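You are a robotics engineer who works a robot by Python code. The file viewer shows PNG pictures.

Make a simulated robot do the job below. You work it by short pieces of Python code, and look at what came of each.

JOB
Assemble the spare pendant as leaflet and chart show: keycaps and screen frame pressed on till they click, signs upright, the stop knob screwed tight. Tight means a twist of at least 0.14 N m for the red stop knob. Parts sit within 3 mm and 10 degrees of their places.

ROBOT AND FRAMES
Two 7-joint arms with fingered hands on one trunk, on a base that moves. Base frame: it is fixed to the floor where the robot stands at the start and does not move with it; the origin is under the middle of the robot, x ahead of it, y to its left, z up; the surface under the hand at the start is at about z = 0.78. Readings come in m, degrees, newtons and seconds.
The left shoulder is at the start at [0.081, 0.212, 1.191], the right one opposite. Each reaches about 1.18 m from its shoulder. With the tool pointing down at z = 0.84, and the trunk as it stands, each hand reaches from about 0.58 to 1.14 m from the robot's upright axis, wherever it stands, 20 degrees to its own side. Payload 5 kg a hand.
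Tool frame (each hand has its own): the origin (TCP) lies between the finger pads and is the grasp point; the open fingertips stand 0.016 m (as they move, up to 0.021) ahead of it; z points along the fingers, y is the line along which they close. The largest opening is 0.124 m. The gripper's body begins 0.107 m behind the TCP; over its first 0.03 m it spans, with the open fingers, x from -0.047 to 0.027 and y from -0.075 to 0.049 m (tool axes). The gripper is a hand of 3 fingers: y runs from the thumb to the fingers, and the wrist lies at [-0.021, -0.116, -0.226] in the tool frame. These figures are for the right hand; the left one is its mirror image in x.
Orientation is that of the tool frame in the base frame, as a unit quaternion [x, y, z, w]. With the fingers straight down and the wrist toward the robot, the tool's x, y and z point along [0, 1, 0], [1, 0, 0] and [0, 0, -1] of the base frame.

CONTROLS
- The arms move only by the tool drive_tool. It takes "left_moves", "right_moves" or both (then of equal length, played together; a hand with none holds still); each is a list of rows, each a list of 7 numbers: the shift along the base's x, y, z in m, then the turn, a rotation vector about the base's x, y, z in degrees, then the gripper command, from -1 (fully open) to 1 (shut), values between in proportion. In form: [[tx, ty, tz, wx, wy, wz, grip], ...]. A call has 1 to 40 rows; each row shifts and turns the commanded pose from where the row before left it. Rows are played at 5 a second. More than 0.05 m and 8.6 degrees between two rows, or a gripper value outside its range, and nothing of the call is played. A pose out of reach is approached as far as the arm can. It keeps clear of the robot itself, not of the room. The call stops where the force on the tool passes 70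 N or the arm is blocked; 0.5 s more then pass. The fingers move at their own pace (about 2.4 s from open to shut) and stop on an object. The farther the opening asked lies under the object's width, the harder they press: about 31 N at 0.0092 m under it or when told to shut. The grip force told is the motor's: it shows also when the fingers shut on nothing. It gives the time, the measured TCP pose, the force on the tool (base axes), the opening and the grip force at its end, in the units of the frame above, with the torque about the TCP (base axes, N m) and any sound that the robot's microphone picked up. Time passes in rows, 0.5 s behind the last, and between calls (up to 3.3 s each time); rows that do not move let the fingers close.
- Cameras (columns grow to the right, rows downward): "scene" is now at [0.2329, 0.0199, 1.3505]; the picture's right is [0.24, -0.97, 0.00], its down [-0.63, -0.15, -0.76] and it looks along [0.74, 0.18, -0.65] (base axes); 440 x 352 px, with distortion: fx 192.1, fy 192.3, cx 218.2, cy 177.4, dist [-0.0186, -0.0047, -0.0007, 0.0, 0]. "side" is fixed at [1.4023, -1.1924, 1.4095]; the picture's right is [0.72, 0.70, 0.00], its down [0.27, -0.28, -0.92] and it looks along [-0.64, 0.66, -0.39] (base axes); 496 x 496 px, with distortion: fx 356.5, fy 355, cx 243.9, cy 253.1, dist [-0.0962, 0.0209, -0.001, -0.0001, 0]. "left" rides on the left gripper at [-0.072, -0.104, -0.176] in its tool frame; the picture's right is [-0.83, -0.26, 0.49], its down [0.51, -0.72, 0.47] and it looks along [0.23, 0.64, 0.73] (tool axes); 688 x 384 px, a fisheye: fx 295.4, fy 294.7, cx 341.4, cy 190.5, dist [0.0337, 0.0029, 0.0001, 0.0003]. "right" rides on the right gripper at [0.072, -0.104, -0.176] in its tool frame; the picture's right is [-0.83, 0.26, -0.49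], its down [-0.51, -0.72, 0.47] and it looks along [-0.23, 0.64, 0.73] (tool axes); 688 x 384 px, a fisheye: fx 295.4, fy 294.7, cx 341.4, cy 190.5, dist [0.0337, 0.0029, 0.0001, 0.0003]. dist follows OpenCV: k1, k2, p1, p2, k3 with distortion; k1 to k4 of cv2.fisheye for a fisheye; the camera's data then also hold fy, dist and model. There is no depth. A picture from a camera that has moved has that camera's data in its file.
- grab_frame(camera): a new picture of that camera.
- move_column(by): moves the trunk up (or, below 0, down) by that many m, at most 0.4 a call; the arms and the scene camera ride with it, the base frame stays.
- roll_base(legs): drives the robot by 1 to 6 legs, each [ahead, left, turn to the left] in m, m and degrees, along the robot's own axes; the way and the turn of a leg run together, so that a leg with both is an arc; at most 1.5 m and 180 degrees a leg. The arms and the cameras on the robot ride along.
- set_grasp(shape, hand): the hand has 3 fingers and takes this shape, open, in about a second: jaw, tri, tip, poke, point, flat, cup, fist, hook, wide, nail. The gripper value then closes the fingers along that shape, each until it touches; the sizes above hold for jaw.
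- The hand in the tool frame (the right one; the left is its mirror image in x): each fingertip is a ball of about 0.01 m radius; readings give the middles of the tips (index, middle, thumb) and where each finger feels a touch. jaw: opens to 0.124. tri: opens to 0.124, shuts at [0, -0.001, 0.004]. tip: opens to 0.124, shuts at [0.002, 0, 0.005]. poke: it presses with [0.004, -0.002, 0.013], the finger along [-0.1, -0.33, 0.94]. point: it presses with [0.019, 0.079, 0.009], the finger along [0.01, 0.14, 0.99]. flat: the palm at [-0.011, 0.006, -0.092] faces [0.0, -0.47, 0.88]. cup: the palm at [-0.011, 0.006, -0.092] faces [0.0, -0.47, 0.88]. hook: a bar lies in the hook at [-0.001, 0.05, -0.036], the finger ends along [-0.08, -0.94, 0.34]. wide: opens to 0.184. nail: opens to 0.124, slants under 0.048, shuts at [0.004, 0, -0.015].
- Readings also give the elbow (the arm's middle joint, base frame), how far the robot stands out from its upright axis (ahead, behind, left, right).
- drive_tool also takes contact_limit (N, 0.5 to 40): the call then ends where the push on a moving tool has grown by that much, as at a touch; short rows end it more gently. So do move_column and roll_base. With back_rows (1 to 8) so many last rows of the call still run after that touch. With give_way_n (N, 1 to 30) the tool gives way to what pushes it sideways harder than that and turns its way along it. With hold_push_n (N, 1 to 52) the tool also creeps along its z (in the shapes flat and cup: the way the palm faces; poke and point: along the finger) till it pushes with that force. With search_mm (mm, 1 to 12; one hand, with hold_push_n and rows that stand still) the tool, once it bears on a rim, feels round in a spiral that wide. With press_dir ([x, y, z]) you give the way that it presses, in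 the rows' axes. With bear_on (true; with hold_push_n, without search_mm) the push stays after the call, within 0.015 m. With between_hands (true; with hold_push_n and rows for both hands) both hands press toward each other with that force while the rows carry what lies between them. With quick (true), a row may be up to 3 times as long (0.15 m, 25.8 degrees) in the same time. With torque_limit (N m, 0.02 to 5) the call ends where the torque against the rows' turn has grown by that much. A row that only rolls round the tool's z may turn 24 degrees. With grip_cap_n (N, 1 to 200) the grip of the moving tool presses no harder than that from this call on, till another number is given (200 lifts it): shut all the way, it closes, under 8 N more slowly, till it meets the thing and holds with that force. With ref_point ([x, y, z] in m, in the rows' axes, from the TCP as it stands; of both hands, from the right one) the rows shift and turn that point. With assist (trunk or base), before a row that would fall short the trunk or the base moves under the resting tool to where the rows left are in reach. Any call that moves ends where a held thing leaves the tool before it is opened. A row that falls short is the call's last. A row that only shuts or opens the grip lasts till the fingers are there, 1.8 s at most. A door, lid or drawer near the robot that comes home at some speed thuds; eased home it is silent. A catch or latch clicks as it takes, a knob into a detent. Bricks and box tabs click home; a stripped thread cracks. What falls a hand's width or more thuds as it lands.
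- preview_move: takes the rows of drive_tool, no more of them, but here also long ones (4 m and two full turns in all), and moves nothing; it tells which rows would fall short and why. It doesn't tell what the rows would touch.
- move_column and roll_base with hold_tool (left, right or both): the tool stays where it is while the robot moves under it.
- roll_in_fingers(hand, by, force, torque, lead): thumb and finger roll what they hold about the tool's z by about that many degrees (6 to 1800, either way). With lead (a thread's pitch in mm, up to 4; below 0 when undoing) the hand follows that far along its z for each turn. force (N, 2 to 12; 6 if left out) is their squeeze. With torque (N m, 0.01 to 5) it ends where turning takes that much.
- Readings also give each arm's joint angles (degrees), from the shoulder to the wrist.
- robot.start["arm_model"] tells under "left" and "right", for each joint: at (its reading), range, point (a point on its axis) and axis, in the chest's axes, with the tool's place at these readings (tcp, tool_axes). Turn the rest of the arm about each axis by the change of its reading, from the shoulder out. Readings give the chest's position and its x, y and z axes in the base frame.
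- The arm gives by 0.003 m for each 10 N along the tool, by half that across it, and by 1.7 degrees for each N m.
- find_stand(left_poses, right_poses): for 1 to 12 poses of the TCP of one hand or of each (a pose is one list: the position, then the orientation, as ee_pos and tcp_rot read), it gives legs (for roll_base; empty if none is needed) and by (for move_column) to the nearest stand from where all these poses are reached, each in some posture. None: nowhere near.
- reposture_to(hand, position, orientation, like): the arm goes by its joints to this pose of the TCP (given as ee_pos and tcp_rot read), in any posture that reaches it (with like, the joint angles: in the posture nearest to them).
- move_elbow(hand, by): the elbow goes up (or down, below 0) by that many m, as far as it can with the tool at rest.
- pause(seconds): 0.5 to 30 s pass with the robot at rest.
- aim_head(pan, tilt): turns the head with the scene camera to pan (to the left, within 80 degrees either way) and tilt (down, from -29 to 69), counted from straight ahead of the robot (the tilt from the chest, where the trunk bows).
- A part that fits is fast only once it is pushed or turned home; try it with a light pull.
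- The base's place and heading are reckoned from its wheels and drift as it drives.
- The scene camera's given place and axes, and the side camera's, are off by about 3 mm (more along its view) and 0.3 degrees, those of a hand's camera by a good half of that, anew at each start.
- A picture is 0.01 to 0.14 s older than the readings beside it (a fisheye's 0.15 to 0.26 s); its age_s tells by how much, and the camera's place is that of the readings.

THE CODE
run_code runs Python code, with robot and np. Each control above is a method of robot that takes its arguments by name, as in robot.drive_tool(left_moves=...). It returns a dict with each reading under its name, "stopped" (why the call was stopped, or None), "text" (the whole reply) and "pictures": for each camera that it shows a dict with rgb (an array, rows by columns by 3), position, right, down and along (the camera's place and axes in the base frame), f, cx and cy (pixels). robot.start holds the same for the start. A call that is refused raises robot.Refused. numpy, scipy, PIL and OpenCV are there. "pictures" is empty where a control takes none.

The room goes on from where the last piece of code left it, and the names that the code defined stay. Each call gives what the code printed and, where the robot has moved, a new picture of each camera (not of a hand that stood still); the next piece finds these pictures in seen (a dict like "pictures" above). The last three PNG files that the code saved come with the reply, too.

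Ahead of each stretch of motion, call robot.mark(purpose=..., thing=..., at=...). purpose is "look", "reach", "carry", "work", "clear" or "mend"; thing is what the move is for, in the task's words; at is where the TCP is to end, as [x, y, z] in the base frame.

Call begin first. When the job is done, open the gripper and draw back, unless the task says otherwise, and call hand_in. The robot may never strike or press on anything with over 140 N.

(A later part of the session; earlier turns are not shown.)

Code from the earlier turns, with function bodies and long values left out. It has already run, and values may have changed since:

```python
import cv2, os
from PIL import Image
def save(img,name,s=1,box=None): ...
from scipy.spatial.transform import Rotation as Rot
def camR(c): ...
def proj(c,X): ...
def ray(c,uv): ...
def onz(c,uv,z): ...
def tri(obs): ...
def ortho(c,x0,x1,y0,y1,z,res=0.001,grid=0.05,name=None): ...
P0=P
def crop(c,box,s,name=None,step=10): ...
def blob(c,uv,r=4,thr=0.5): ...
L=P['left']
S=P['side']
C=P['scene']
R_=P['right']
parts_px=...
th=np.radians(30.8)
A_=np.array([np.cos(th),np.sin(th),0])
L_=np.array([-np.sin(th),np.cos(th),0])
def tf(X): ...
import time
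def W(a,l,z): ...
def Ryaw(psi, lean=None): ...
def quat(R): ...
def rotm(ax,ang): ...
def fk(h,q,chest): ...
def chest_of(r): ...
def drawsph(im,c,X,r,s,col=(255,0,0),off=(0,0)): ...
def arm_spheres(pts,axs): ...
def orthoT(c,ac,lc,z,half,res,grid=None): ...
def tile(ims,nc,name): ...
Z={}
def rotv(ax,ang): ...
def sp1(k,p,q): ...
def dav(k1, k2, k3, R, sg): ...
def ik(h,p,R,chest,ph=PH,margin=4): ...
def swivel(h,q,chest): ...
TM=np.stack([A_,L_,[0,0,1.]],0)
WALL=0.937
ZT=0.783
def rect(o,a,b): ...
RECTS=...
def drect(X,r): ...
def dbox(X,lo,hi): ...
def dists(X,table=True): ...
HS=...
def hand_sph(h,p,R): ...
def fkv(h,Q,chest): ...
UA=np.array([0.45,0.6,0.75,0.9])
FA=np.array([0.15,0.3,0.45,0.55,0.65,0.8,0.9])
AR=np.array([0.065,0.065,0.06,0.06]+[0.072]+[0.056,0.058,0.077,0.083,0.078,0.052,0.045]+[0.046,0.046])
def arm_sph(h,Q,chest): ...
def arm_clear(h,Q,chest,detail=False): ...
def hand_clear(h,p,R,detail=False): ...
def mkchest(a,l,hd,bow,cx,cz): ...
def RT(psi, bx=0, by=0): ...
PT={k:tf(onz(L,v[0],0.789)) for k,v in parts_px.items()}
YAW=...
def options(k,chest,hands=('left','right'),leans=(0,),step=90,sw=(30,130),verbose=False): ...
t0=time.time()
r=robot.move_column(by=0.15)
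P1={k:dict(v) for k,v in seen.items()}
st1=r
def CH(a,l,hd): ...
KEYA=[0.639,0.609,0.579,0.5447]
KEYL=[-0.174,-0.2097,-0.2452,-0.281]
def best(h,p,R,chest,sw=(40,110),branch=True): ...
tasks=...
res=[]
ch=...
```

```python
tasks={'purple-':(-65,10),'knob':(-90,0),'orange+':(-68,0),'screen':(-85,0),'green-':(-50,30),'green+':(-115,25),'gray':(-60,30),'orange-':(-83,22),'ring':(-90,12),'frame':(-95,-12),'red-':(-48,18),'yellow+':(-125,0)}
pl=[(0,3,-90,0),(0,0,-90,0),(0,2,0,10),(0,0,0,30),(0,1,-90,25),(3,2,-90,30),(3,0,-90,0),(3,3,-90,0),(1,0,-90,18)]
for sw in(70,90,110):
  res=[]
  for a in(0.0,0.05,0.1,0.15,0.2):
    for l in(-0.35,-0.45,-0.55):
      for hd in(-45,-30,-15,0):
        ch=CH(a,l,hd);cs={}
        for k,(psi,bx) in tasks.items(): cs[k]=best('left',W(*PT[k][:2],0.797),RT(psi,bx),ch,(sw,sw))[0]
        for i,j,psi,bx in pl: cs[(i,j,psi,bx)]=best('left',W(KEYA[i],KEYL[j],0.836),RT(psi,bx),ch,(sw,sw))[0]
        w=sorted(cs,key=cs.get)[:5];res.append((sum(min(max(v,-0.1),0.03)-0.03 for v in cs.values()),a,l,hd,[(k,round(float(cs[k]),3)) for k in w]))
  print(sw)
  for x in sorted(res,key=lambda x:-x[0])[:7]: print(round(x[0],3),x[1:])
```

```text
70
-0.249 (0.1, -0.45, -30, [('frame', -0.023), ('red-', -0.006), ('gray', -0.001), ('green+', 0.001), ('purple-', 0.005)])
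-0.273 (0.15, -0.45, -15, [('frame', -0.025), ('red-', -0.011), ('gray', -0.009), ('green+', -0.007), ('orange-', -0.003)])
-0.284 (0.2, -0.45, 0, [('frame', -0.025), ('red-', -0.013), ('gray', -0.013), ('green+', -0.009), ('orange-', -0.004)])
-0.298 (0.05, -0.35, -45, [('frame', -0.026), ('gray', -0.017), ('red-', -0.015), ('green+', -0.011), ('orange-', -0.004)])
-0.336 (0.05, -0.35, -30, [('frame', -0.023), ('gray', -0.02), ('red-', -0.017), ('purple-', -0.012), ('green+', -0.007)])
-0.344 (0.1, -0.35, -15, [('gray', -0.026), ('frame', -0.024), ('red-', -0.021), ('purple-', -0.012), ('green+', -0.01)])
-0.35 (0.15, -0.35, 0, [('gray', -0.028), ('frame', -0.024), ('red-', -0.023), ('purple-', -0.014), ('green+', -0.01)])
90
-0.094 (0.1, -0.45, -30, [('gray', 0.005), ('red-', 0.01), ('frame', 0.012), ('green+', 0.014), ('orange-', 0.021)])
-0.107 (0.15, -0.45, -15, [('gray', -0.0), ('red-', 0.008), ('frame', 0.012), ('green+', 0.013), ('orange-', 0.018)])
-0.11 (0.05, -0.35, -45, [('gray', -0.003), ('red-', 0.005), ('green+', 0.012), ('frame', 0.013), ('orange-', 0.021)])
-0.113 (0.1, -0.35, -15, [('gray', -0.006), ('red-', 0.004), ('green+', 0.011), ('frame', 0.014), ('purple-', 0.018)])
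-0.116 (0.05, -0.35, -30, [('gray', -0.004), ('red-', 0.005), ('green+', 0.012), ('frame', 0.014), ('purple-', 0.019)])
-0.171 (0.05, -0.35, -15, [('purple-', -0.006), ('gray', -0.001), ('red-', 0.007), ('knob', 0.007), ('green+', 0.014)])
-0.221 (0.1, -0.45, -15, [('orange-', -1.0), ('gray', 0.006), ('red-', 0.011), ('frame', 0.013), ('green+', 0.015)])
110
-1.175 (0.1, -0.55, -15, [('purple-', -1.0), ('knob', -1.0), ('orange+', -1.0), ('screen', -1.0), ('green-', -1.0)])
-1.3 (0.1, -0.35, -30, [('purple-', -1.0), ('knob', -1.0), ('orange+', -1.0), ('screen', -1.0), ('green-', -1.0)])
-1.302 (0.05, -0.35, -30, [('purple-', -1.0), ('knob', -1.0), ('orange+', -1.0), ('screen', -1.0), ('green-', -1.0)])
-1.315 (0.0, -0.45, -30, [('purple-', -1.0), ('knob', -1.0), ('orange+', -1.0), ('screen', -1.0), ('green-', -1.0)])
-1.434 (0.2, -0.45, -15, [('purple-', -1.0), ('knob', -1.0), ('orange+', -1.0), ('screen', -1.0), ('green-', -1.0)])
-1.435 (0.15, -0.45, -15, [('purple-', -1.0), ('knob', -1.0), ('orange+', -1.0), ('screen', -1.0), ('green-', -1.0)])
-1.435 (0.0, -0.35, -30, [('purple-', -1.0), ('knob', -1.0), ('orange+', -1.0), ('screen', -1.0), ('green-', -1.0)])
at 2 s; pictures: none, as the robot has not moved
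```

```python
from scipy.spatial.transform import Slerp
cur=st1
def pose(h,r=None):
    r=r or cur
    return np.array(r[h+'_ee_pos'],float),Rot.from_quat(r[h+'_tcp_rot']).as_matrix()
def mkpath(p0,R0,wps,vmax=0.04,wmax=7.0,blend=0.04,ease=3,endv=None):
    """dense blended path through waypoints -> list of (p,R), one per row"""
    Ps=[np.array(p0)]+[np.array(w[0],float) for w in wps];Rs_=[R0]+[w[1] for w in wps]
    seg=[]
    for i in range(len(Ps)-1):
        ang=np.degrees(Rot.from_matrix(Rs_[i+1]@Rs_[i].T).magnitude())
        seg.append(max(np.linalg.norm(Ps[i+1]-Ps[i])/vmax,ang/wmax,1e-4))
    T=np.r_[0,np.cumsum(seg)];sl=Slerp(T,Rot.from_matrix(np.array(Rs_)));Pa=np.array(Ps)
    def lin(t):
        t=min(max(t,0),T[-1]);return np.array([np.interp(t,T,Pa[:,k]) for k in range(3)]),sl(t)
    def at(t):
        for i in range(1,len(T)-1):
            b=min(blend/vmax,seg[i-1]/2,seg[i]/2)
            if b>1e-3 and abs(t-T[i])<b:
                u=(t-T[i]+b)/(2*b);pa,Ra=lin(T[i]-b+u*b);pb,Rb=lin(T[i]+u*b)
                return pa*(1-u)+pb*u,Slerp([0,1],Rot.concatenate([Ra,Rb]))(u)
        return lin(t)
    n=1
    while True:
        v=np.minimum(1,np.minimum((np.arange(n)+1)/(ease+0.0),(n-np.arange(n))/(ease+1.0)))
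        if v.sum()>=T[-1]: break
        n+=1
    ts=np.cumsum(v)/v.sum()*T[-1]
    out=[at(t) for t in ts]
    return [(p,R.as_matrix()) for p,R in out]
def torows(p0,R0,path,g0,g1=None):
    rows=[];n=len(path)
    for i,(p,R) in enumerate(path):
        g=g0 if g1 is None else g1
        rows.append([float(x) for x in np.r_[p-p0,np.degrees(Rot.from_matrix(R@R0.T).as_rotvec()),g]]);p0,R0=p,R
    return rows
def show(r,h='left'):
    global cur;cur=r
    p,R=pose(h,r);ch=chest_of(r);q=np.array(r[h+'_joint angles'])
    y=TM@R[:,1];psi=np.degrees(np.arctan2(y[1],y[0]));e=Rot.from_matrix(Ryaw(psi).T@R).as_rotvec(degrees=True)
    print('t',r['time_s'],'stop:',r['stopped'],'| tcp',tf(p),'psi %.1f'%psi,'tilt y %.1f x %.1f'%(e[1],e[0]),'F',TM@np.array(r[h+'_contact_force']),'T',r[h+'_wrist_torque'],'gap',r[h+'_finger_gap'],'grip',r[h+'_finger_force'])
    print('   q',q,'sw %.0f'%swivel(h,q,ch),'armclr %.3f'%arm_clear(h,q,ch)[0],'handclr %.3f'%hand_clear(h,p,R),'tips',r[h+'_fingertips'])
    std=('stopped','text','time_s','pictures','trunk travel left (down, up)','robot x, y, heading','stands out','chest position','chest axes','head pan, tilt')
    suf=('ee_pos','tcp_rot','contact_force','wrist_torque','finger_gap','finger_force','shape','fingertips','joint angles','elbow')
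    for k in r:
        if k not in std and not any(k.endswith(s) and k.split('_')[0] in('left','right') and len(k)<=len(s)+6 for s in suf): print('   >>',k,':',r[k])
    return r
p0,R0=pose('right')
Rp=rotm([0,1,0],np.radians(-10))@R0
pp=np.array([0.33,-0.42,0.96])
rr=ik('right',pp,Rp,chest_of(cur),np.radians([30,45,60,75]));print(rr)
rows=torows(p0,R0,mkpath(p0,R0,[(pp,Rp)]),-1);print(len(rows))
print(robot.preview_move(right_moves=rows)['text'])
print('wood corner',tf(onz(P1['scene'],(389,236),0.78)),tf(onz(P0['scene'],(423,240),0.78)))
```

```text
None
14
right hand would fall short: row 9, 10, 11, 12, 13 (row 9: joint 4 at its end (1 is at the shoulder); short by 0.026 m and 1.0 degrees; the last pose is in reach with the trunk moved by -0.45 m; with assist the robot looks for a place from which the rows are in reach)
right fingertips at the last pose, as now bent (base frame): [[0.401, -0.412, 0.971], [0.402, -0.437, 0.97], [0.26, -0.421, 0.948]]
wood corner [ 0.3615 -0.9316  0.78  ] [ 0.332  -0.8678  0.78  ]
at 2 s; pictures: scene, side
```

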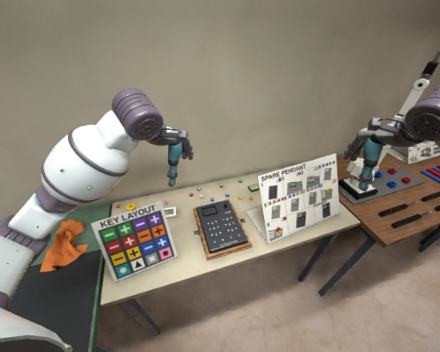

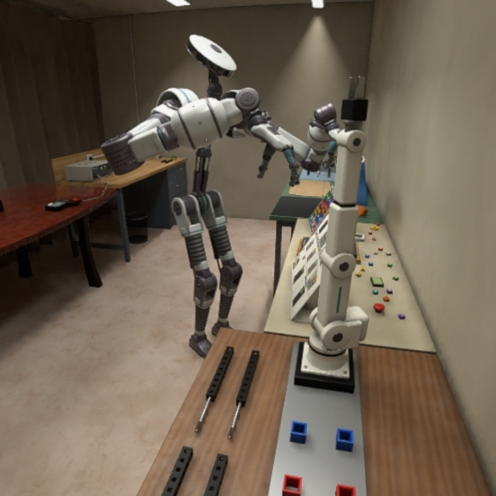

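```python
p0,R0=pose('right')
pp=np.array([0.24,-0.46,0.88]);Rp=rotm([0,0,1],np.radians(-5))@R0
print(ik('right',pp,Rp,chest_of(cur),np.radians([30,45,60,75])))
rows=torows(p0,R0,mkpath(p0,R0,[(np.array([0.45,-0.42,1.0]),R0),(pp,Rp)],blend=0.15),-1);print(len(rows))
pv=robot.preview_move(right_moves=rows);print(pv['text'])
if 'fall short' not in pv['text']:
    robot.mark(purpose='clear',thing='right hand, out of the way of the leaflet',at=pp.tolist())
    r=show(robot.drive_tool(right_moves=rows),'right');print(r['text'])
```

```text
None
17
every row is in reach
right fingertips at the last pose, as now bent (base frame): [[0.312, -0.458, 0.878], [0.31, -0.483, 0.877], [0.168, -0.454, 0.88]]
t 6.8 stop: None | tcp [-0.0298 -0.5189  0.8807] psi -35.7 tilt y -0.2 x -0.2 F [ 0.4295 -0.256   0.3   ] T [0.0, 0.02, -0.01] gap 0.124 grip 0.0
   q [ 102.2  125.5 -136.9  141.7 -164.3   34.3 -125.1] sw 115 armclr 0.628 handclr 0.498 tips [[0.0089, 0.0708, 0.0034], [-0.0157, 0.0716, 0.0048], [0.0006, -0.0718, 0.0014]]
   >> right joints allow a turn about the tool's z of : [10.0, -100.0]
time_s: 6.8
left_ee_pos: [0.6067, 0.2536, 1.1424]
left_tcp_rot: [0.707, 0.707, 0.001, 0.001]
left_contact_force: [-0.6, -0.4, -0.8]
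left_wrist_torque: [0.0, -0.01, 0.02]
left_finger_gap: 0.1235
left_finger_force: 0.0
left_shape: jaw
left_fingertips: [[-0.009, 0.0706, 0.0044], [0.0165, 0.0709, 0.0058], [0.0, -0.0721, 0.0017]]
left_joint angles: [51.1, 47.4, -23.2, 128.2, 44.3, -101.7, 42.7]
left_elbow: [0.2571, 0.5537, 1.1127]
right_ee_pos: [0.2401, -0.461, 0.8807]
right_tcp_rot: [0.737, 0.676, 0.0, 0.002]
right_contact_force: [0.5, 0.0, 0.3]
right_wrist_torque: [0.0, 0.02, -0.01]
right_finger_gap: 0.124
right_finger_force: 0.0
right_shape: jaw
right_fingertips: [[0.0089, 0.0708, 0.0034], [-0.0157, 0.0716, 0.0048], [0.0006, -0.0718, 0.0014]]
right_joint angles: [102.2, 125.5, -136.9, 141.7, -164.3, 34.3, -125.1]
right_elbow: [-0.2329, -0.6181, 1.3315]
right joints allow a turn about the tool's z of: [10.0, -100.0]
trunk travel left (down, up): [-0.536, 0.027]
robot x, y, heading: [0.0027, -0.0005, -0.1]
stands out: [0.702, 0.325, 0.65, 0.708]
chest position: [0.0069, -0.0003, 1.358]
chest axes: [[0.9744, 0.0001, -0.2248], [-0.0001, 1.0, 0.0], [0.2248, 0.0, 0.9744]]
head pan, tilt: [13.6, 40.3]
at 7 s; pictures: scene, right, side
```

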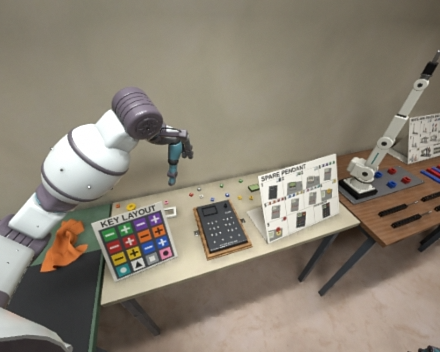

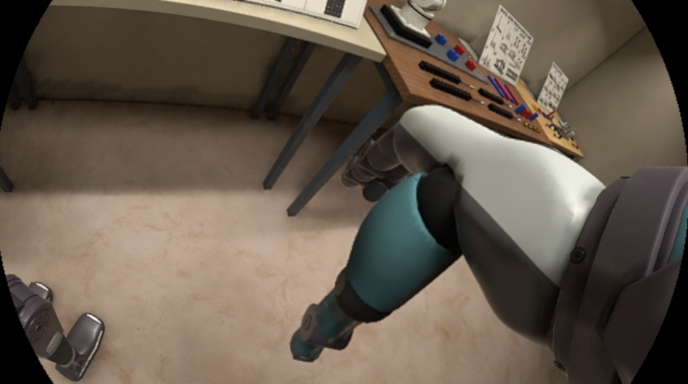

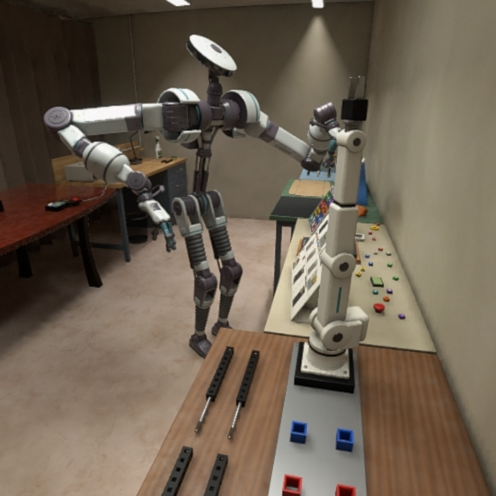

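```python
crop(P1['left'],(240,270,470,384),6,'a.png')
crop(P1['left'],(440,0,660,220),5,'b.png')
crop(P1['left'],(350,100,490,250),7,'c.png')
```

```text
at 7 s; pictures: a.png, b.png, c.png
```

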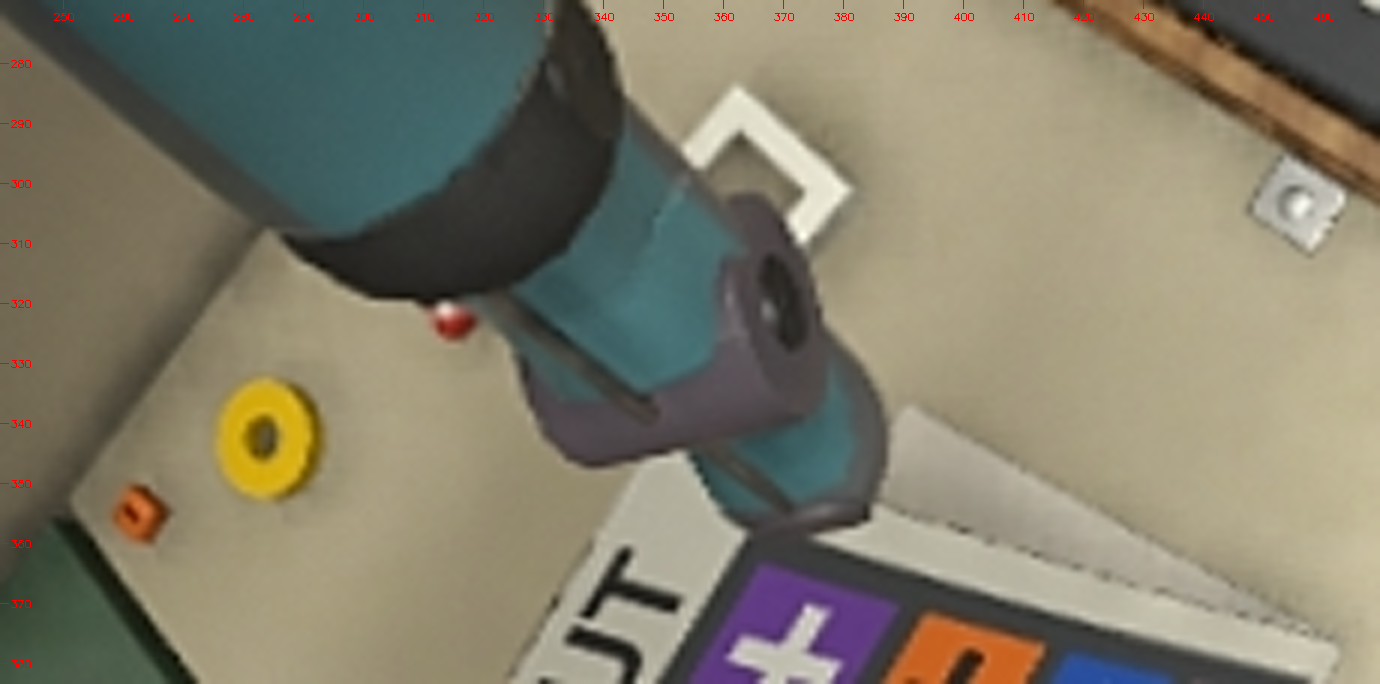

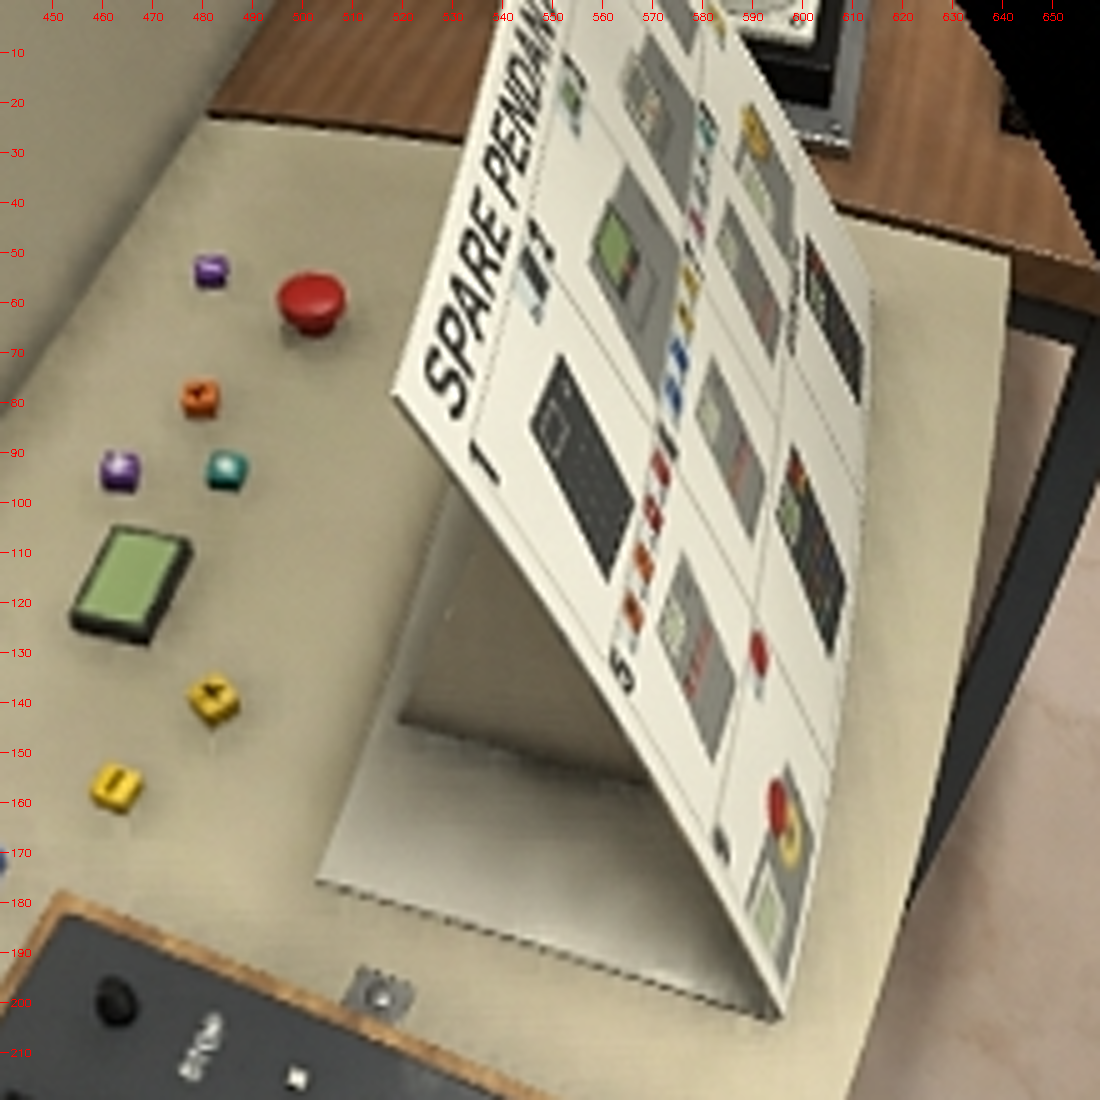

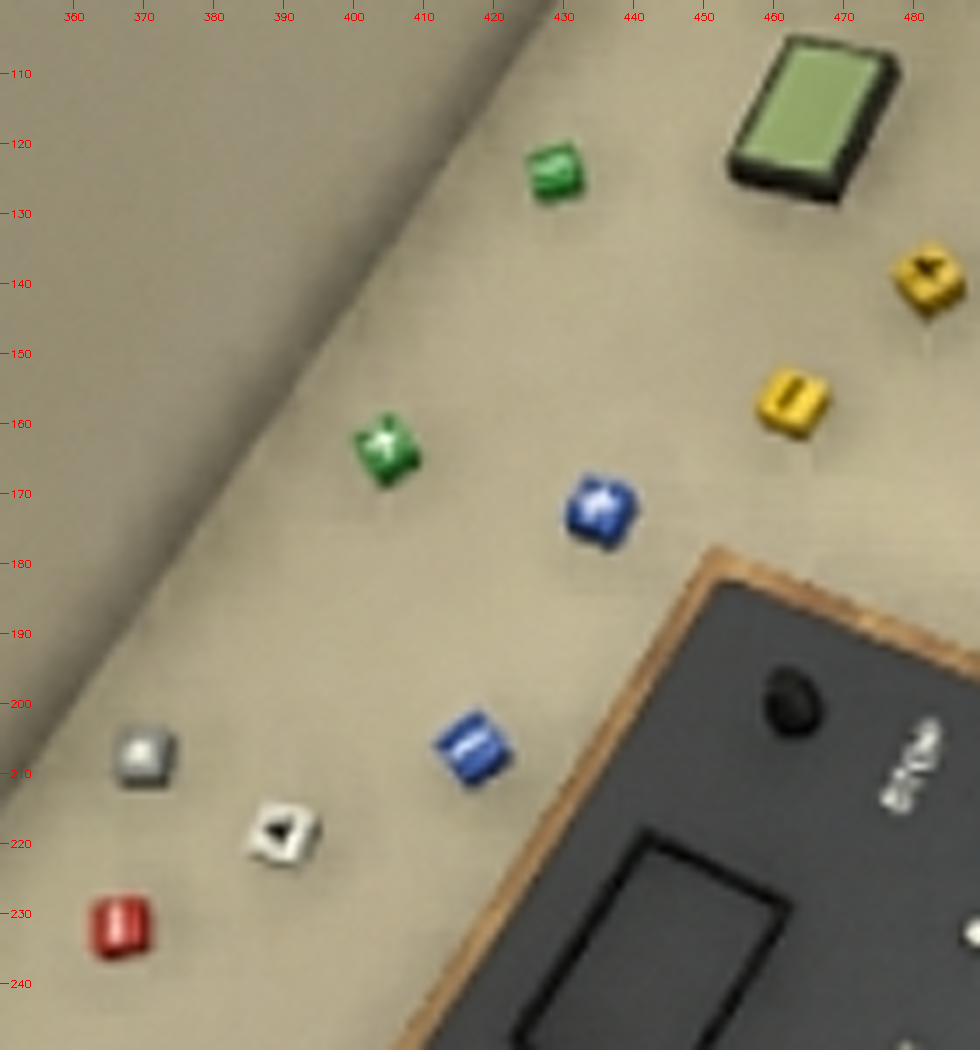

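```python
L1=P1['left'];C1=P1['scene'];R1=P1['right']
X,r=tri([(L1,(517.8,77.8)),(R_,(106,19)),(R1,(113,121.3)),(C,(263.5,148.5))]);print('leaf TL',tf(X),r)
print('leaf BL',tf(onz(L1,(595.5,203.5),0.78)),'BR',tf(onz(L1,(614,58),0.78)),'baseBackL',tf(onz(L1,(503,175.5),0.782)),'strut',tf(onz(L1,(519.5,143.5),0.783)))
X,r=tri([(L,(263.5,329.7)),(L1,(349.5,343.5)),(C1,(160.7,200.6))]);print('chart TR',tf(X),r)
X,r=tri([(L,(263.5,329.7)),(L1,(349.5,343.5))]);print('chart TR',tf(X),r)
X,r=tri([(L,(263.5,329.7)),(C1,(160.7,200.6)),(C,(135,180.5))]);print('chart TR',tf(X),r)
X,r=tri([(L,(290,356)),(L1,(364.5,357.5))]);print('chart inner TR',tf(X),r)
print('chart BR',tf(onz(L1,(462.5,376),0.783)),'base back',tf(onz(L1,(390.5,337),0.782)))
for z in(0.95,0.97,0.99): print(z,'TR',tf(onz(L,(263.5,329.7),z)),tf(onz(C1,(160.7,200.6),z)),'TL',tf(onz(C1,(90.6,223.1),z)))
print('BL',tf(onz(C1,(115,281.5),0.78)),'BR',tf(onz(C1,(177.4,255.8),0.78)))
print('frame corners',tf(onz(L1,(362.3,283.3),0.795)),tf(onz(L1,(381.5,300.7),0.795)))
print('gray',tf(onz(L1,(370.2,207.7),0.788)))
ims=[]
for k in PT:
    if k in('pink','frame'): continue
    X=PT[k];half=0.025 if k not in('screen','knob','ring') else 0.05
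    im=orthoT(L1,X[0],X[1],0.793,half,half/125);cv2.putText(im,k,(3,15),0,0.5,(255,0,0),1);ims.append(im)
tile(ims,6,'a.png')
```

```text
leaf TL [ 0.6397 -0.3786  1.0453] [array([0.76, 3.28]), array([ 1.2, -3.2]), array([ 0.19, -0.83]), array([0.65, 0.08])]
leaf BL [ 0.4945 -0.4012  0.78  ] BR [ 0.5349 -0.8204  0.78  ] baseBackL [ 0.6845 -0.3811  0.782 ] strut [ 0.6829 -0.466   0.783 ]
chart TR [ 0.6718 -0.0004  0.9888] [array([-3.51,  0.63]), array([-2.15,  0.05]), array([1.16, 0.87])]
chart TR [ 0.6707 -0.002   0.9868] [array([-0.11,  0.44]), array([ 0.02, -0.29])]
chart TR [0.6782 0.0031 0.9841] [array([-5.55, -0.62]), array([0.32, 0.72]), array([0.68, 0.32])]
chart inner TR [0.6538 0.0078 0.9585] [array([ 0.02, -1.02]), array([-0.01,  0.7 ])]
chart BR [ 0.5545 -0.0237  0.783 ] base back [ 0.702  -0.0017  0.782 ]
0.95 TR [0.7005 0.0178 0.95  ] [0.7165 0.0079 0.95  ] TL [0.6778 0.2638 0.95  ]
0.97 TR [0.6844 0.0069 0.97  ] [0.6964 0.0056 0.97  ] TL [0.6591 0.2526 0.97  ]
0.99 TR [ 0.6684 -0.004   0.99  ] [0.6764 0.0033 0.99  ] TL [0.6404 0.2415 0.99  ]
BL [0.522  0.2228 0.78  ] BR [ 0.5556 -0.0136  0.78  ]
frame corners [ 0.8109 -0.0509  0.795 ] [ 0.7551 -0.0469  0.795 ]
gray [ 0.9077 -0.1926  0.788 ]
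at 7 s; pictures: a.png
```

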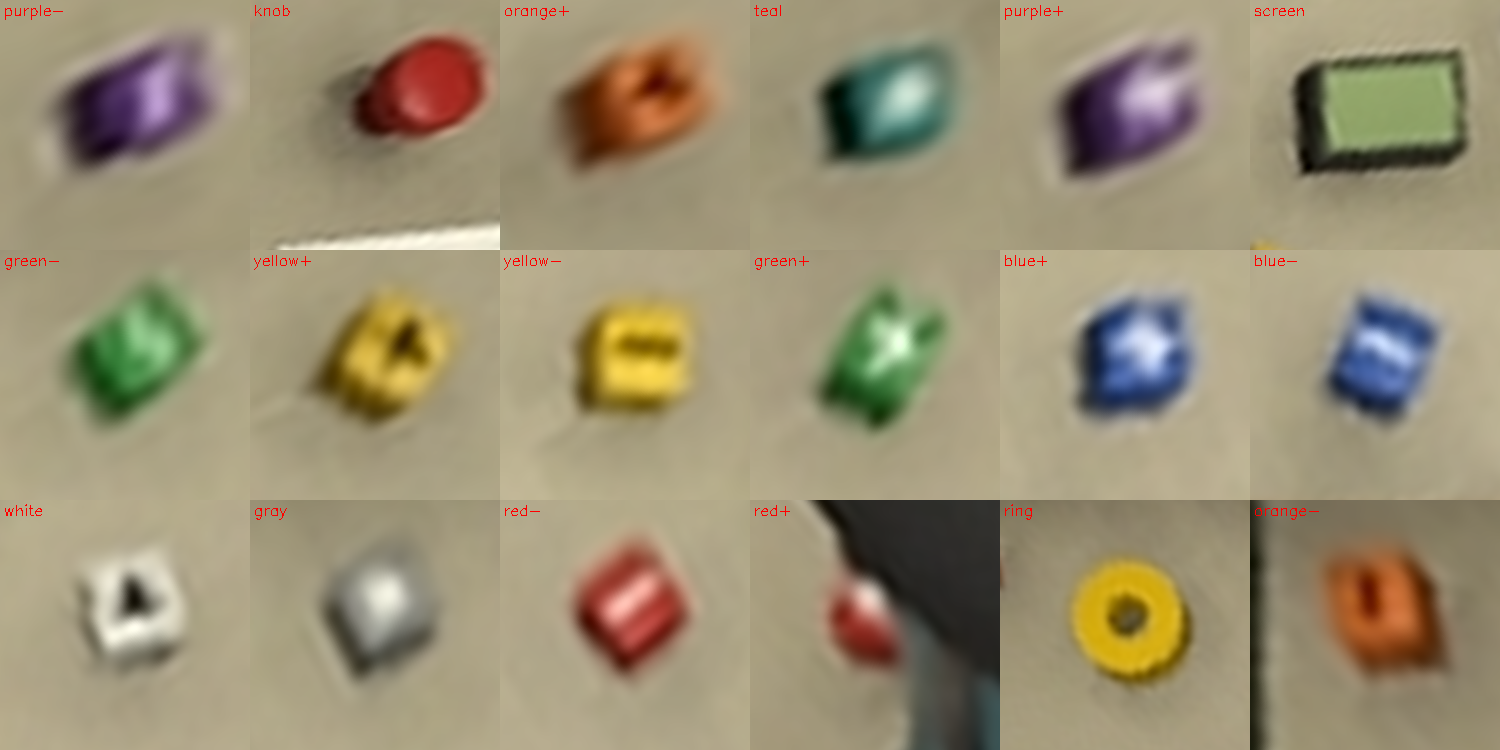

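```python
RECTS={'leaf':rect((0.640,-0.379,1.045),(0.681,-0.80,1.045),(0.494,-0.40,0.78)),
'leafb':rect((0.645,-0.46,1.0),(0.675,-0.72,1.0),(0.683,-0.466,0.78)),
'chart':rect((0.673,-0.001,0.987),(0.642,0.243,0.987),(0.555,-0.02,0.78)),
'chartb':rect((0.66,0.04,0.96),(0.635,0.2,0.96),(0.697,0.045,0.78))}
PT['gray']=np.array([0.903,-0.191,0.789]);PT['frame']=np.array([0.780,-0.010,0.79])
def listq(ch,p,R,sws=(60,75,90,105,120)):
    out=[]
    for sw in sws:
        r=ik('left',p,R,ch,np.radians([sw]),margin=0)
        if r is None: out.append('%d:--'%sw);continue
        Q=r[0];Q=Q[Q[:,5]<0]
        if not len(Q): out.append('%d:flip'%sw);continue
        q=Q[np.abs(Q[:,2]).argmin()];out.append('%d:%s %.3f'%(sw,np.round(q).astype(int).tolist(),arm_clear('left',q,ch)[0]))
    return ' '.join(out)
for b in((0.13,-0.45,-20),):
    ch=CH(*b);print(b)
    for k,(psi,bx) in tasks.items(): print(k,listq(ch,W(*PT[k][:2],0.797),RT(psi,bx),(60,90,105)))
    for i,j,psi,bx in pl: print((i,j,psi,bx),listq(ch,W(KEYA[i],KEYL[j],0.836),RT(psi,bx),(60,90,105)))
```

```text
(0.13, -0.45, -20)
purple- 60:[61, 24, -63, 79, 40, -51, 2] -0.007 90:[80, 27, -96, 79, 49, -37, 22] 0.041 105:[90, 25, -112, 79, 50, -30, 33] 0.060
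knob 60:[58, 28, -60, 81, 70, -56, -33] 0.001 90:[79, 32, -94, 81, 89, -36, -28] 0.048 105:[90, 30, -111, 81, 102, -26, -30] 0.048
orange+ 60:[53, 34, -54, 87, 56, -53, -10] 0.014 90:[76, 40, -91, 87, 66, -34, 5] 0.052 105:[89, 38, -110, 87, 70, -24, 13] 0.051
screen 60:[43, 42, -41, 91, 73, -61, -41] 0.043 90:[69, 52, -83, 91, 91, -39, -37] 0.042 105:[86, 51, -106, 91, 103, -28, -40] 0.042
green- 60:[38, 42, -45, 100, 11, -58, 9] 0.037 90:[68, 51, -86, 100, 14, -53, 38] 0.047 105:[85, 49, -110, 100, 14, -50, 52] 0.052
green+ 60:[32, 47, -22, 84, 89, -66, -103] -0.009 90:[54, 62, -63, 84, 114, -46, -108] 0.013 105:[75, 64, -93, 84, 131, -37, -116] 0.017
gray 60:[11, 48, -5, 99, 43, -44, -38] -0.004 90:[27, 68, -39, 99, 36, -28, -8] -0.000 105:[55, 74, -77, 99, 24, -22, 16] 0.023
orange- 60:[33, 60, 2, 29, 99, -78, -132] -0.007 90:[37, 67, -31, 29, 129, -71, -135] 0.017 105:[43, 69, -52, 29, 144, -69, -138] 0.031
ring 60:[30, 58, 2, 40, 93, -86, -122] -0.008 90:[35, 68, -31, 40, 122, -76, -125] 0.025 105:[44, 71, -54, 40, 137, -72, -128] 0.028
frame 60:[19, 53, 3, 68, 88, -98, -89] -0.041 90:[26, 68, -28, 68, 113, -81, -92] 0.013 105:[43, 75, -57, 68, 126, -74, -97] 0.029
red- 60:[6, 48, 3, 99, 48, -51, -29] -0.012 90:[15, 69, -25, 99, 49, -33, -6] 0.008 105:[41, 78, -61, 99, 43, -24, 12] 0.030
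yellow+ 60:[43, 42, -40, 90, 86, -82, -79] 0.036 90:[69, 52, -81, 90, 108, -61, -82] 0.037 105:[85, 52, -106, 90, 121, -51, -88] 0.039
(0, 3, -90, 0) 60:[-2, 47, 4, 119, 76, -74, -54] 0.080 90:[4, 72, -19, 119, 88, -48, -50] 0.079 105:[41, 82, -63, 119, 95, -34, -50] 0.091
(0, 0, -90, 0) 60:[-11, 45, 19, 114, 82, -81, -66] 0.026 90:[-22, 68, 11, 114, 97, -55, -66] 0.026 105:[-30, 80, 10, 114, 107, -42, -70] 0.026
(0, 2, 0, 10) 60:[-8, 47, -9, 136, 3, -84, 53] 0.112 90:[15, 71, -43, 136, 8, -81, 82] 0.108 105:[62, 77, -95, 136, 10, -79, 96] 0.103
(0, 0, 0, 30) 60:[-7, 47, -12, 134, -10, -94, 43] 0.101 90:[17, 70, -47, 134, 3, -96, 71] 0.099 105:[60, 75, -95, 134, 9, -94, 85] 0.094
(0, 1, -90, 25) 60:[-21, 37, 21, 126, 69, -61, -77] 0.087 90:[-34, 62, 15, 126, 72, -35, -65] 0.086 105:[-43, 74, 17, 126, 69, -21, -55] 0.086
(3, 2, -90, 30) 60:[-32, 27, 21, 137, 60, -56, -81] 0.160 90:[-43, 52, 15, 137, 51, -32, -58] 0.165 105:[-49, 65, 14, 137, 34, -22, -34] 0.171
(3, 0, -90, 0) 60:[-22, 37, 27, 125, 79, -83, -68] 0.075 90:[-39, 60, 24, 125, 90, -56, -65] 0.074 105:[-52, 71, 28, 125, 97, -42, -66] 0.075
(3, 3, -90, 0) 60:[-16, 42, 11, 130, 71, -74, -53] 0.139 90:[-19, 68, -1, 130, 78, -47, -45] 0.140 105:[-12, 81, -16, 130, 80, -33, -41] 0.139
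(1, 0, -90, 18) 60:[-23, 36, 27, 125, 74, -69, -78] 0.079 90:[-39, 59, 23, 125, 82, -42, -71] 0.077 105:[-52, 71, 27, 125, 86, -28, -69] 0.077
at 7 s; pictures: none, as the robot has not moved
```

```python
tgt=W(0.13,-0.45,0)[:2]-np.array([0.0027,-0.0005]);turn=10.9
hh=np.radians(turn/2-0.1);v=np.array([[np.cos(hh),np.sin(hh)],[-np.sin(hh),np.cos(hh)]])@tgt
print(v)
robot.mark(purpose='reach',thing='screen',at=[float(x) for x in W(0.82,-0.487,0.80)])
r=show(robot.roll_base(legs=[[float(v[0]),float(v[1]),turn]]));print(r['text'])
```

```text
[ 0.3081 -0.3497]
t 10.8 stop: None | tcp [ 0.7865 -0.4125  1.1421] psi -20.1 tilt y 0.1 x -0.1 F [-0.5302 -0.4989 -0.1   ] T [0.02, 0.06, 0.0] gap 0.1235 grip 0.1
   q [  51.2   47.4  -23.2  128.2   44.3 -101.7   42.7] sw 51 armclr 0.093 handclr 0.087 tips [[-0.009, 0.0706, 0.0044], [0.0165, 0.0709, 0.0058], [0.0, -0.0721, 0.0017]]
time_s: 10.8
left_ee_pos: [0.8868, 0.0484, 1.1421]
left_tcp_rot: [0.638, 0.77, 0.001, 0.0]
left_contact_force: [-0.2, -0.7, -0.1]
left_wrist_torque: [0.02, 0.06, 0.0]
left_finger_gap: 0.1235
left_finger_force: 0.1
left_shape: jaw
left_fingertips: [[-0.009, 0.0706, 0.0044], [0.0165, 0.0709, 0.0058], [0.0, -0.0721, 0.0017]]
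left_joint angles: [51.2, 47.4, -23.2, 128.2, 44.3, -101.7, 42.7]
left_elbow: [0.4889, 0.2782, 1.1119]
right_ee_pos: [0.6572, -0.7215, 0.8812]
right_tcp_rot: [0.672, 0.741, 0.001, 0.001]
right_contact_force: [-0.7, 0.3, 0.8]
right_wrist_torque: [-0.01, 0.01, -0.01]
right_finger_gap: 0.124
right_finger_force: 0.0
right_shape: jaw
right_fingertips: [[0.0089, 0.0708, 0.0034], [-0.0157, 0.0716, 0.0048], [0.0006, -0.0718, 0.0014]]
right_joint angles: [102.1, 125.5, -136.7, 141.7, -164.2, 34.3, -125.1]
right_elbow: [0.2235, -0.9585, 1.3308]
trunk travel left (down, up): [-0.536, 0.027]
robot x, y, heading: [0.3416, -0.3153, 10.8]
stands out: [0.702, 0.324, 0.649, 0.709]
chest position: [0.3457, -0.3128, 1.3575]
chest axes: [[0.9577, 0.1787, -0.2257], [-0.1833, 0.9831, 0.0006], [0.222, 0.0408, 0.9742]]
head pan, tilt: [13.6, 40.3]
at 11 s; pictures: scene, right, left, side
```

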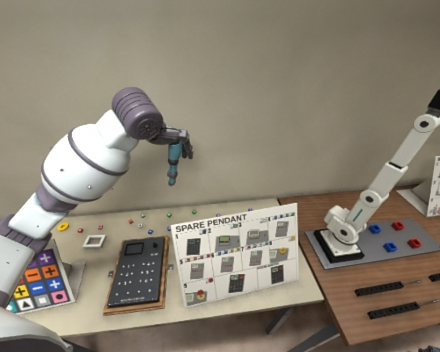

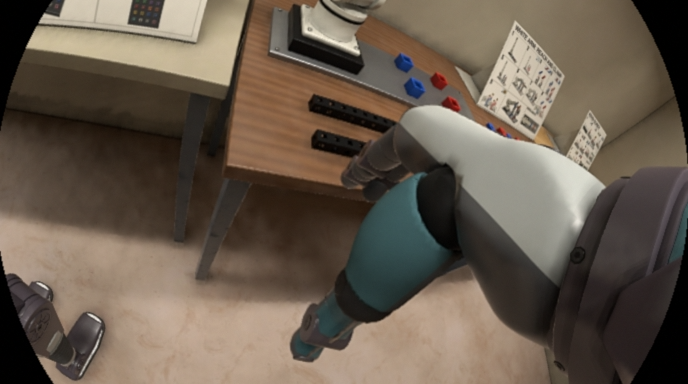

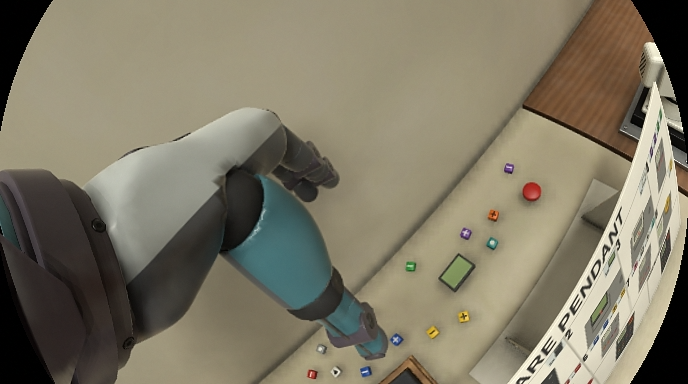

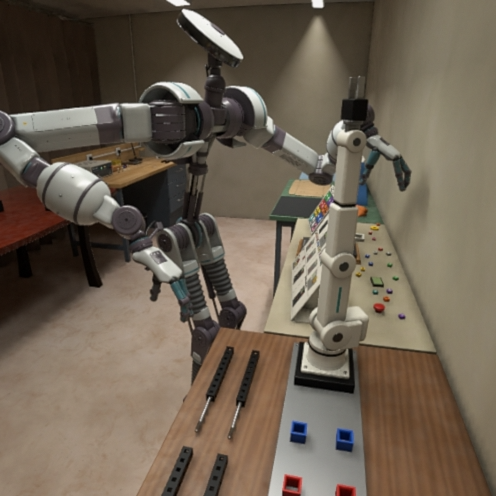

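```python
r=robot.aim_head(pan=36,tilt=44)
r=show(robot.set_grasp(shape='tip',hand='left'))
def grab(cam='left'):
    g=robot.grab_frame(camera=cam)
    return g['pictures'][cam]
L2=grab()
print({k:v for k,v in L2.items() if k!='rgb'})
crop(L2,(380,140,570,384),4,'a.png')
Image.fromarray(orthoT(L2,0.83,-0.5,0.792,0.26,0.0004,0.02)).save('b.png')
```

```text
t 13.0 stop: None | tcp [ 0.7868 -0.4122  1.1415] psi -20.1 tilt y 0.1 x -0.1 F [-0.7202 -0.0364  0.    ] T [0.03, -0.03, 0.01] gap 0.119 grip 0.0
   q [  51.2   47.4  -23.2  128.2   44.3 -101.7   42.8] sw 51 armclr 0.093 handclr 0.087 tips [[-0.0006, 0.0666, 0.0045], [0.0128, -0.0047, -0.0499], [0.0, -0.0721, 0.0017]]
{'position': array([ 0.7983, -0.0423,  1.3179]), 'right': array([-0.1043, -0.8637, -0.4932]), 'down': array([-0.8005,  0.3671, -0.4737]), 'along': array([ 0.5901,  0.3454, -0.7297]), 'f': 295.4, 'cx': 341.4, 'cy': 190.5, 'fy': 294.7, 'dist': array([0.0337, 0.0029, 0.0001, 0.0003]), 'model': 'fisheye', 'age_s': 0.181}
at 13 s; pictures: scene, left, side, a.png, b.png
```

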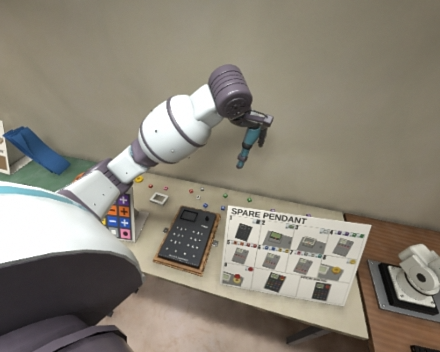

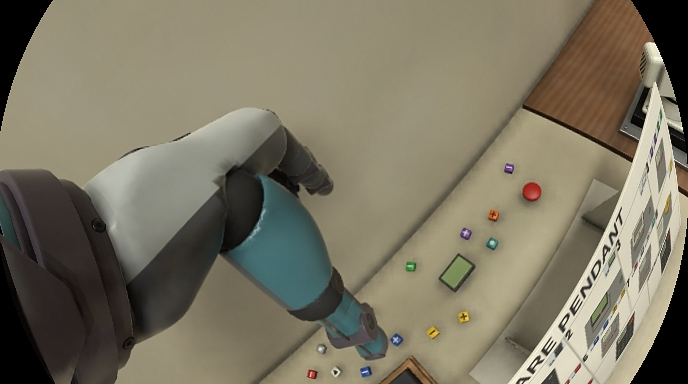

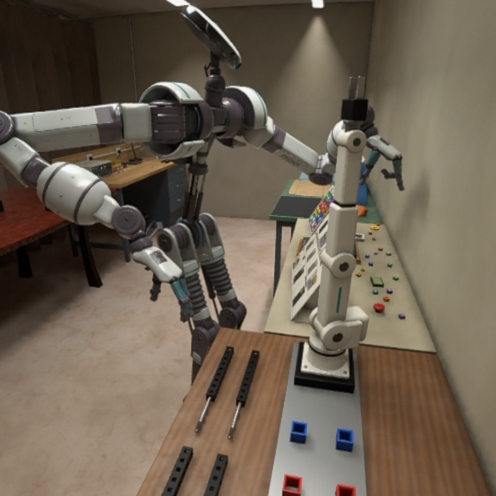

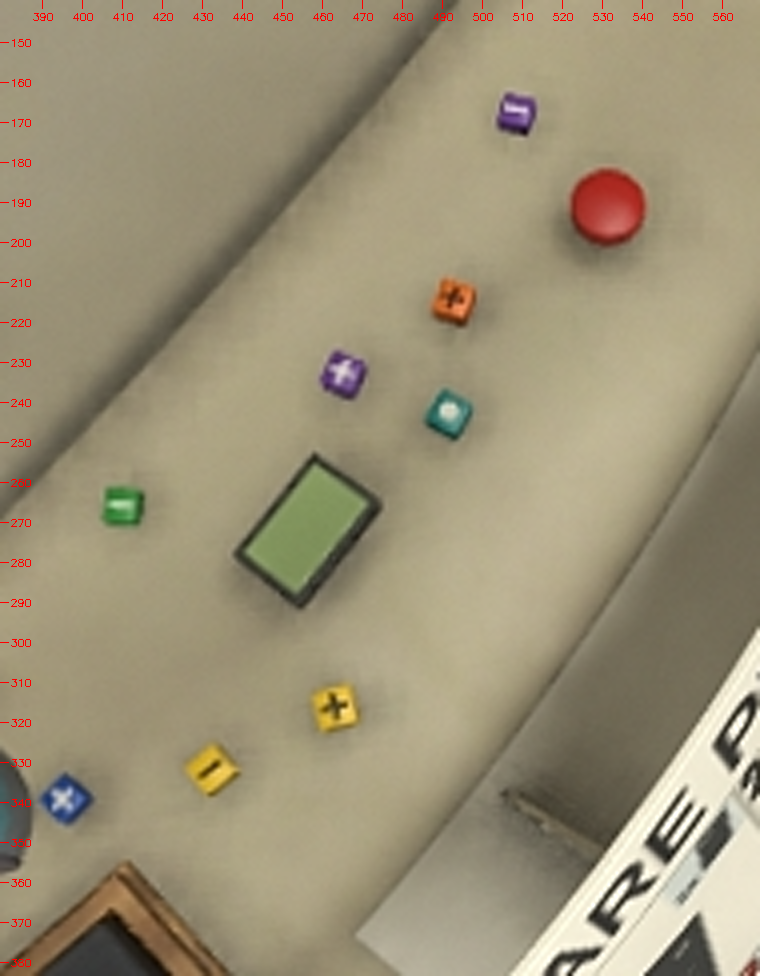

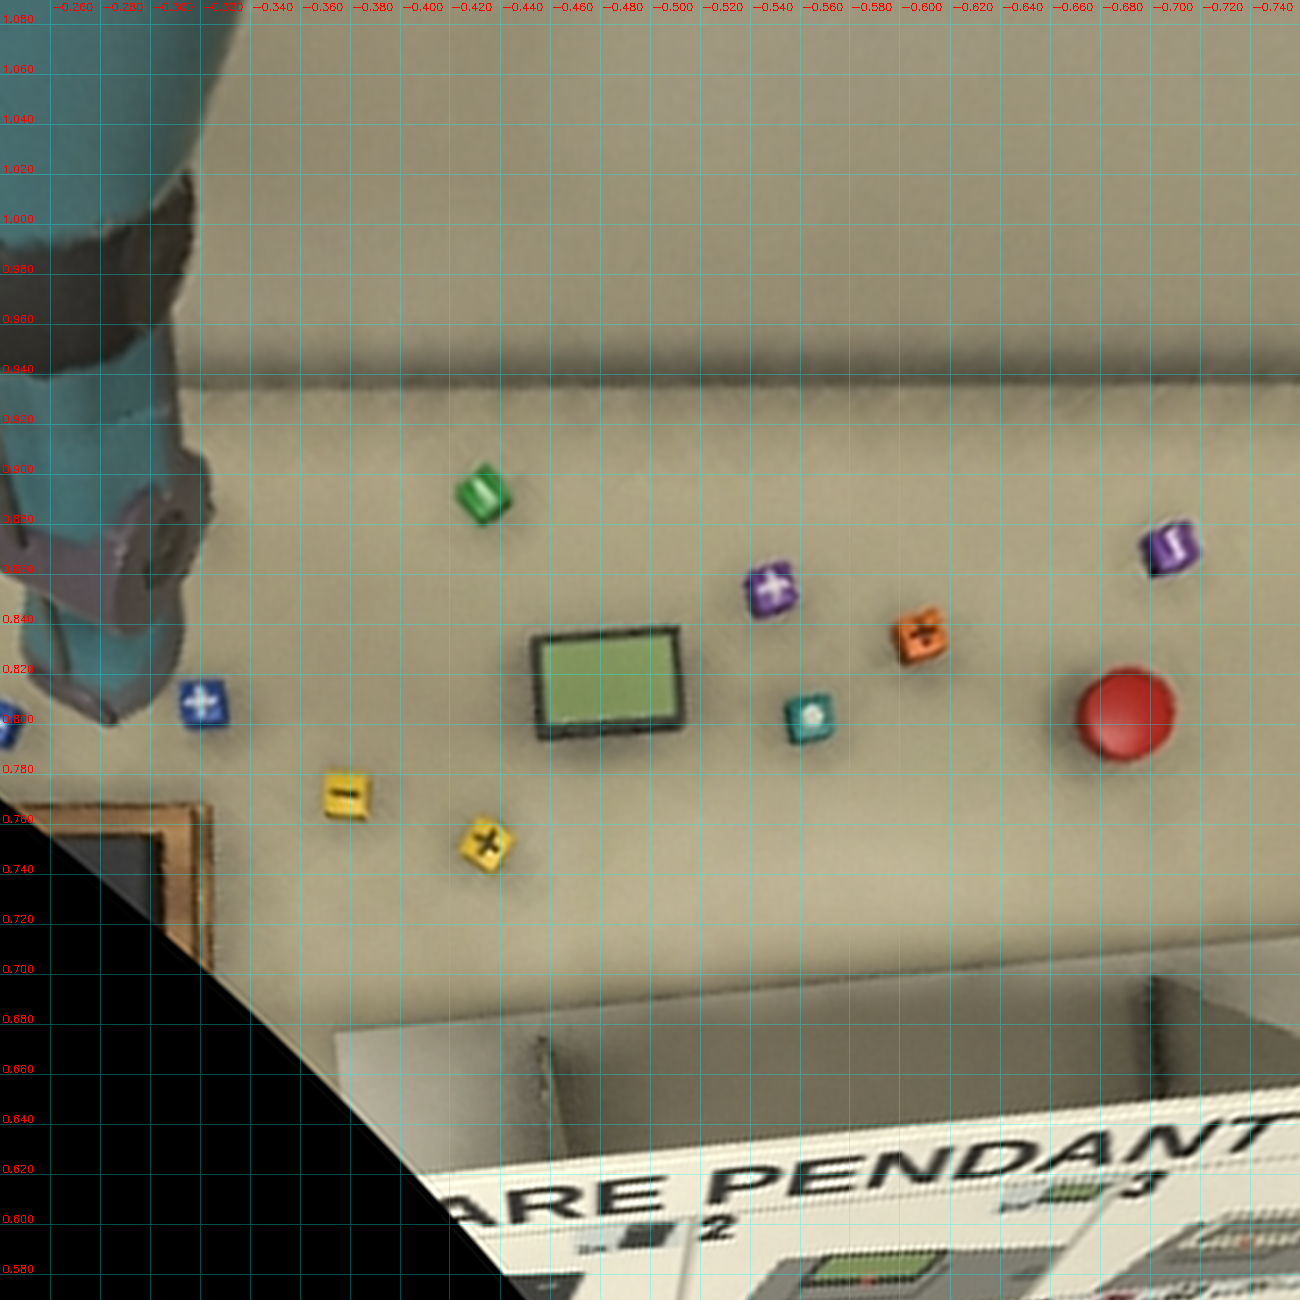

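```python
WALL=0.939
def gv(gap): return float(np.clip(1-2*gap/0.124,-1,1))
def qat(p,R,ch,sw,qref):
    r=ik('left',p,R,ch,np.radians([sw]),margin=0)
    if r is None: return None
    return r[0][np.abs(r[0]-qref).max(1).argmin()]
def chk(path,sws=(40,50,60,75,90,105)):
    ch=chest_of(cur)
    hc=[hand_clear('left',p,R) for p,R in path];i=int(np.argmin(hc))
    print('rows',len(path),'hand min %.3f at row %d'%(hc[i],i),hand_clear('left',*path[i],True))
    for sw in sws:
        q=np.array(cur['left_joint angles']);m=(9,None,None);bad=0
        for i,(p,R) in enumerate(path):
            qq=qat(p,R,ch,sw,q)
            if qq is None: bad+=1;continue
            q=qq;d=arm_clear('left',q,ch,True);k=min(d,key=d.get)
            if d[k]<m[0]: m=(d[k],k,i)
        print('  sw',sw,m,'noIK',bad,'qend',np.round(q))
p0,R0=pose('left')
wps=[(W(0.82,-0.46,1.0),RT(-70)),(W(0.8167,-0.4834,0.86),RT(-86))]
path=mkpath(p0,R0,wps,blend=0.1);chk(path)
chk([(W(0.8167,-0.4834,0.797),RT(-86))])
rows=torows(p0,R0,path,gv(0.078));print(robot.preview_move(left_moves=rows)['text'])
```

```text
rows 14 hand min 0.064 at row 13 {'leaf': 0.069, 'leafb': 0.097, 'chart': 0.364, 'chartb': 0.41, 'wall': 0.064, 'toy': 0.436}
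  sw 40 (0.046, 'wall', 13) noIK 0 qend [ 37.  31. -21.  96.  63. -79. -43.]
  sw 50 (0.045, 'wall', 13) noIK 0 qend [ 40.  38. -30.  96.  69. -72. -39.]
  sw 60 (0.044, 'wall', 13) noIK 0 qend [ 46.  44. -40.  96.  74. -65. -37.]
  sw 75 (0.043, 'wall', 13) noIK 0 qend [ 58.  51. -60.  96.  82. -54. -34.]
  sw 90 (0.043, 'wall', 13) noIK 0 qend [ 74.  54. -84.  96.  91. -42. -33.]
  sw 105 (0.044, 'wall', 13) noIK 0 qend [  92.   53. -109.   96.  103.  -31.  -36.]
rows 1 hand min 0.064 at row 0 {'leaf': 0.091, 'leafb': 0.086, 'chart': 0.361, 'chartb': 0.404, 'wall': 0.064, 'toy': 0.436}
  sw 40 (0.047, 'wall', 0) noIK 0 qend [ 34.  30. -22.  91.  62. -74. -48.]
  sw 50 (0.046, 'wall', 0) noIK 0 qend [ 38.  36. -31.  91.  68. -68. -44.]
  sw 60 (0.045, 'wall', 0) noIK 0 qend [ 43.  42. -41.  91.  73. -61. -41.]
  sw 75 (0.044, 'wall', 0) noIK 0 qend [ 54.  48. -60.  91.  82. -50. -39.]
  sw 90 (0.044, 'wall', 0) noIK 0 qend [ 69.  51. -83.  91.  91. -39. -38.]
  sw 105 (0.045, 'wall', 0) noIK 0 qend [  86.   50. -106.   91.  103.  -28.  -40.]
every row is in reach
left fingertips at the last pose, as now bent (base frame): [[0.986, -0.053, 0.856], [0.957, 0.014, 0.91], [0.908, 0.062, 0.858]]
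at 13 s; pictures: scene, side
```

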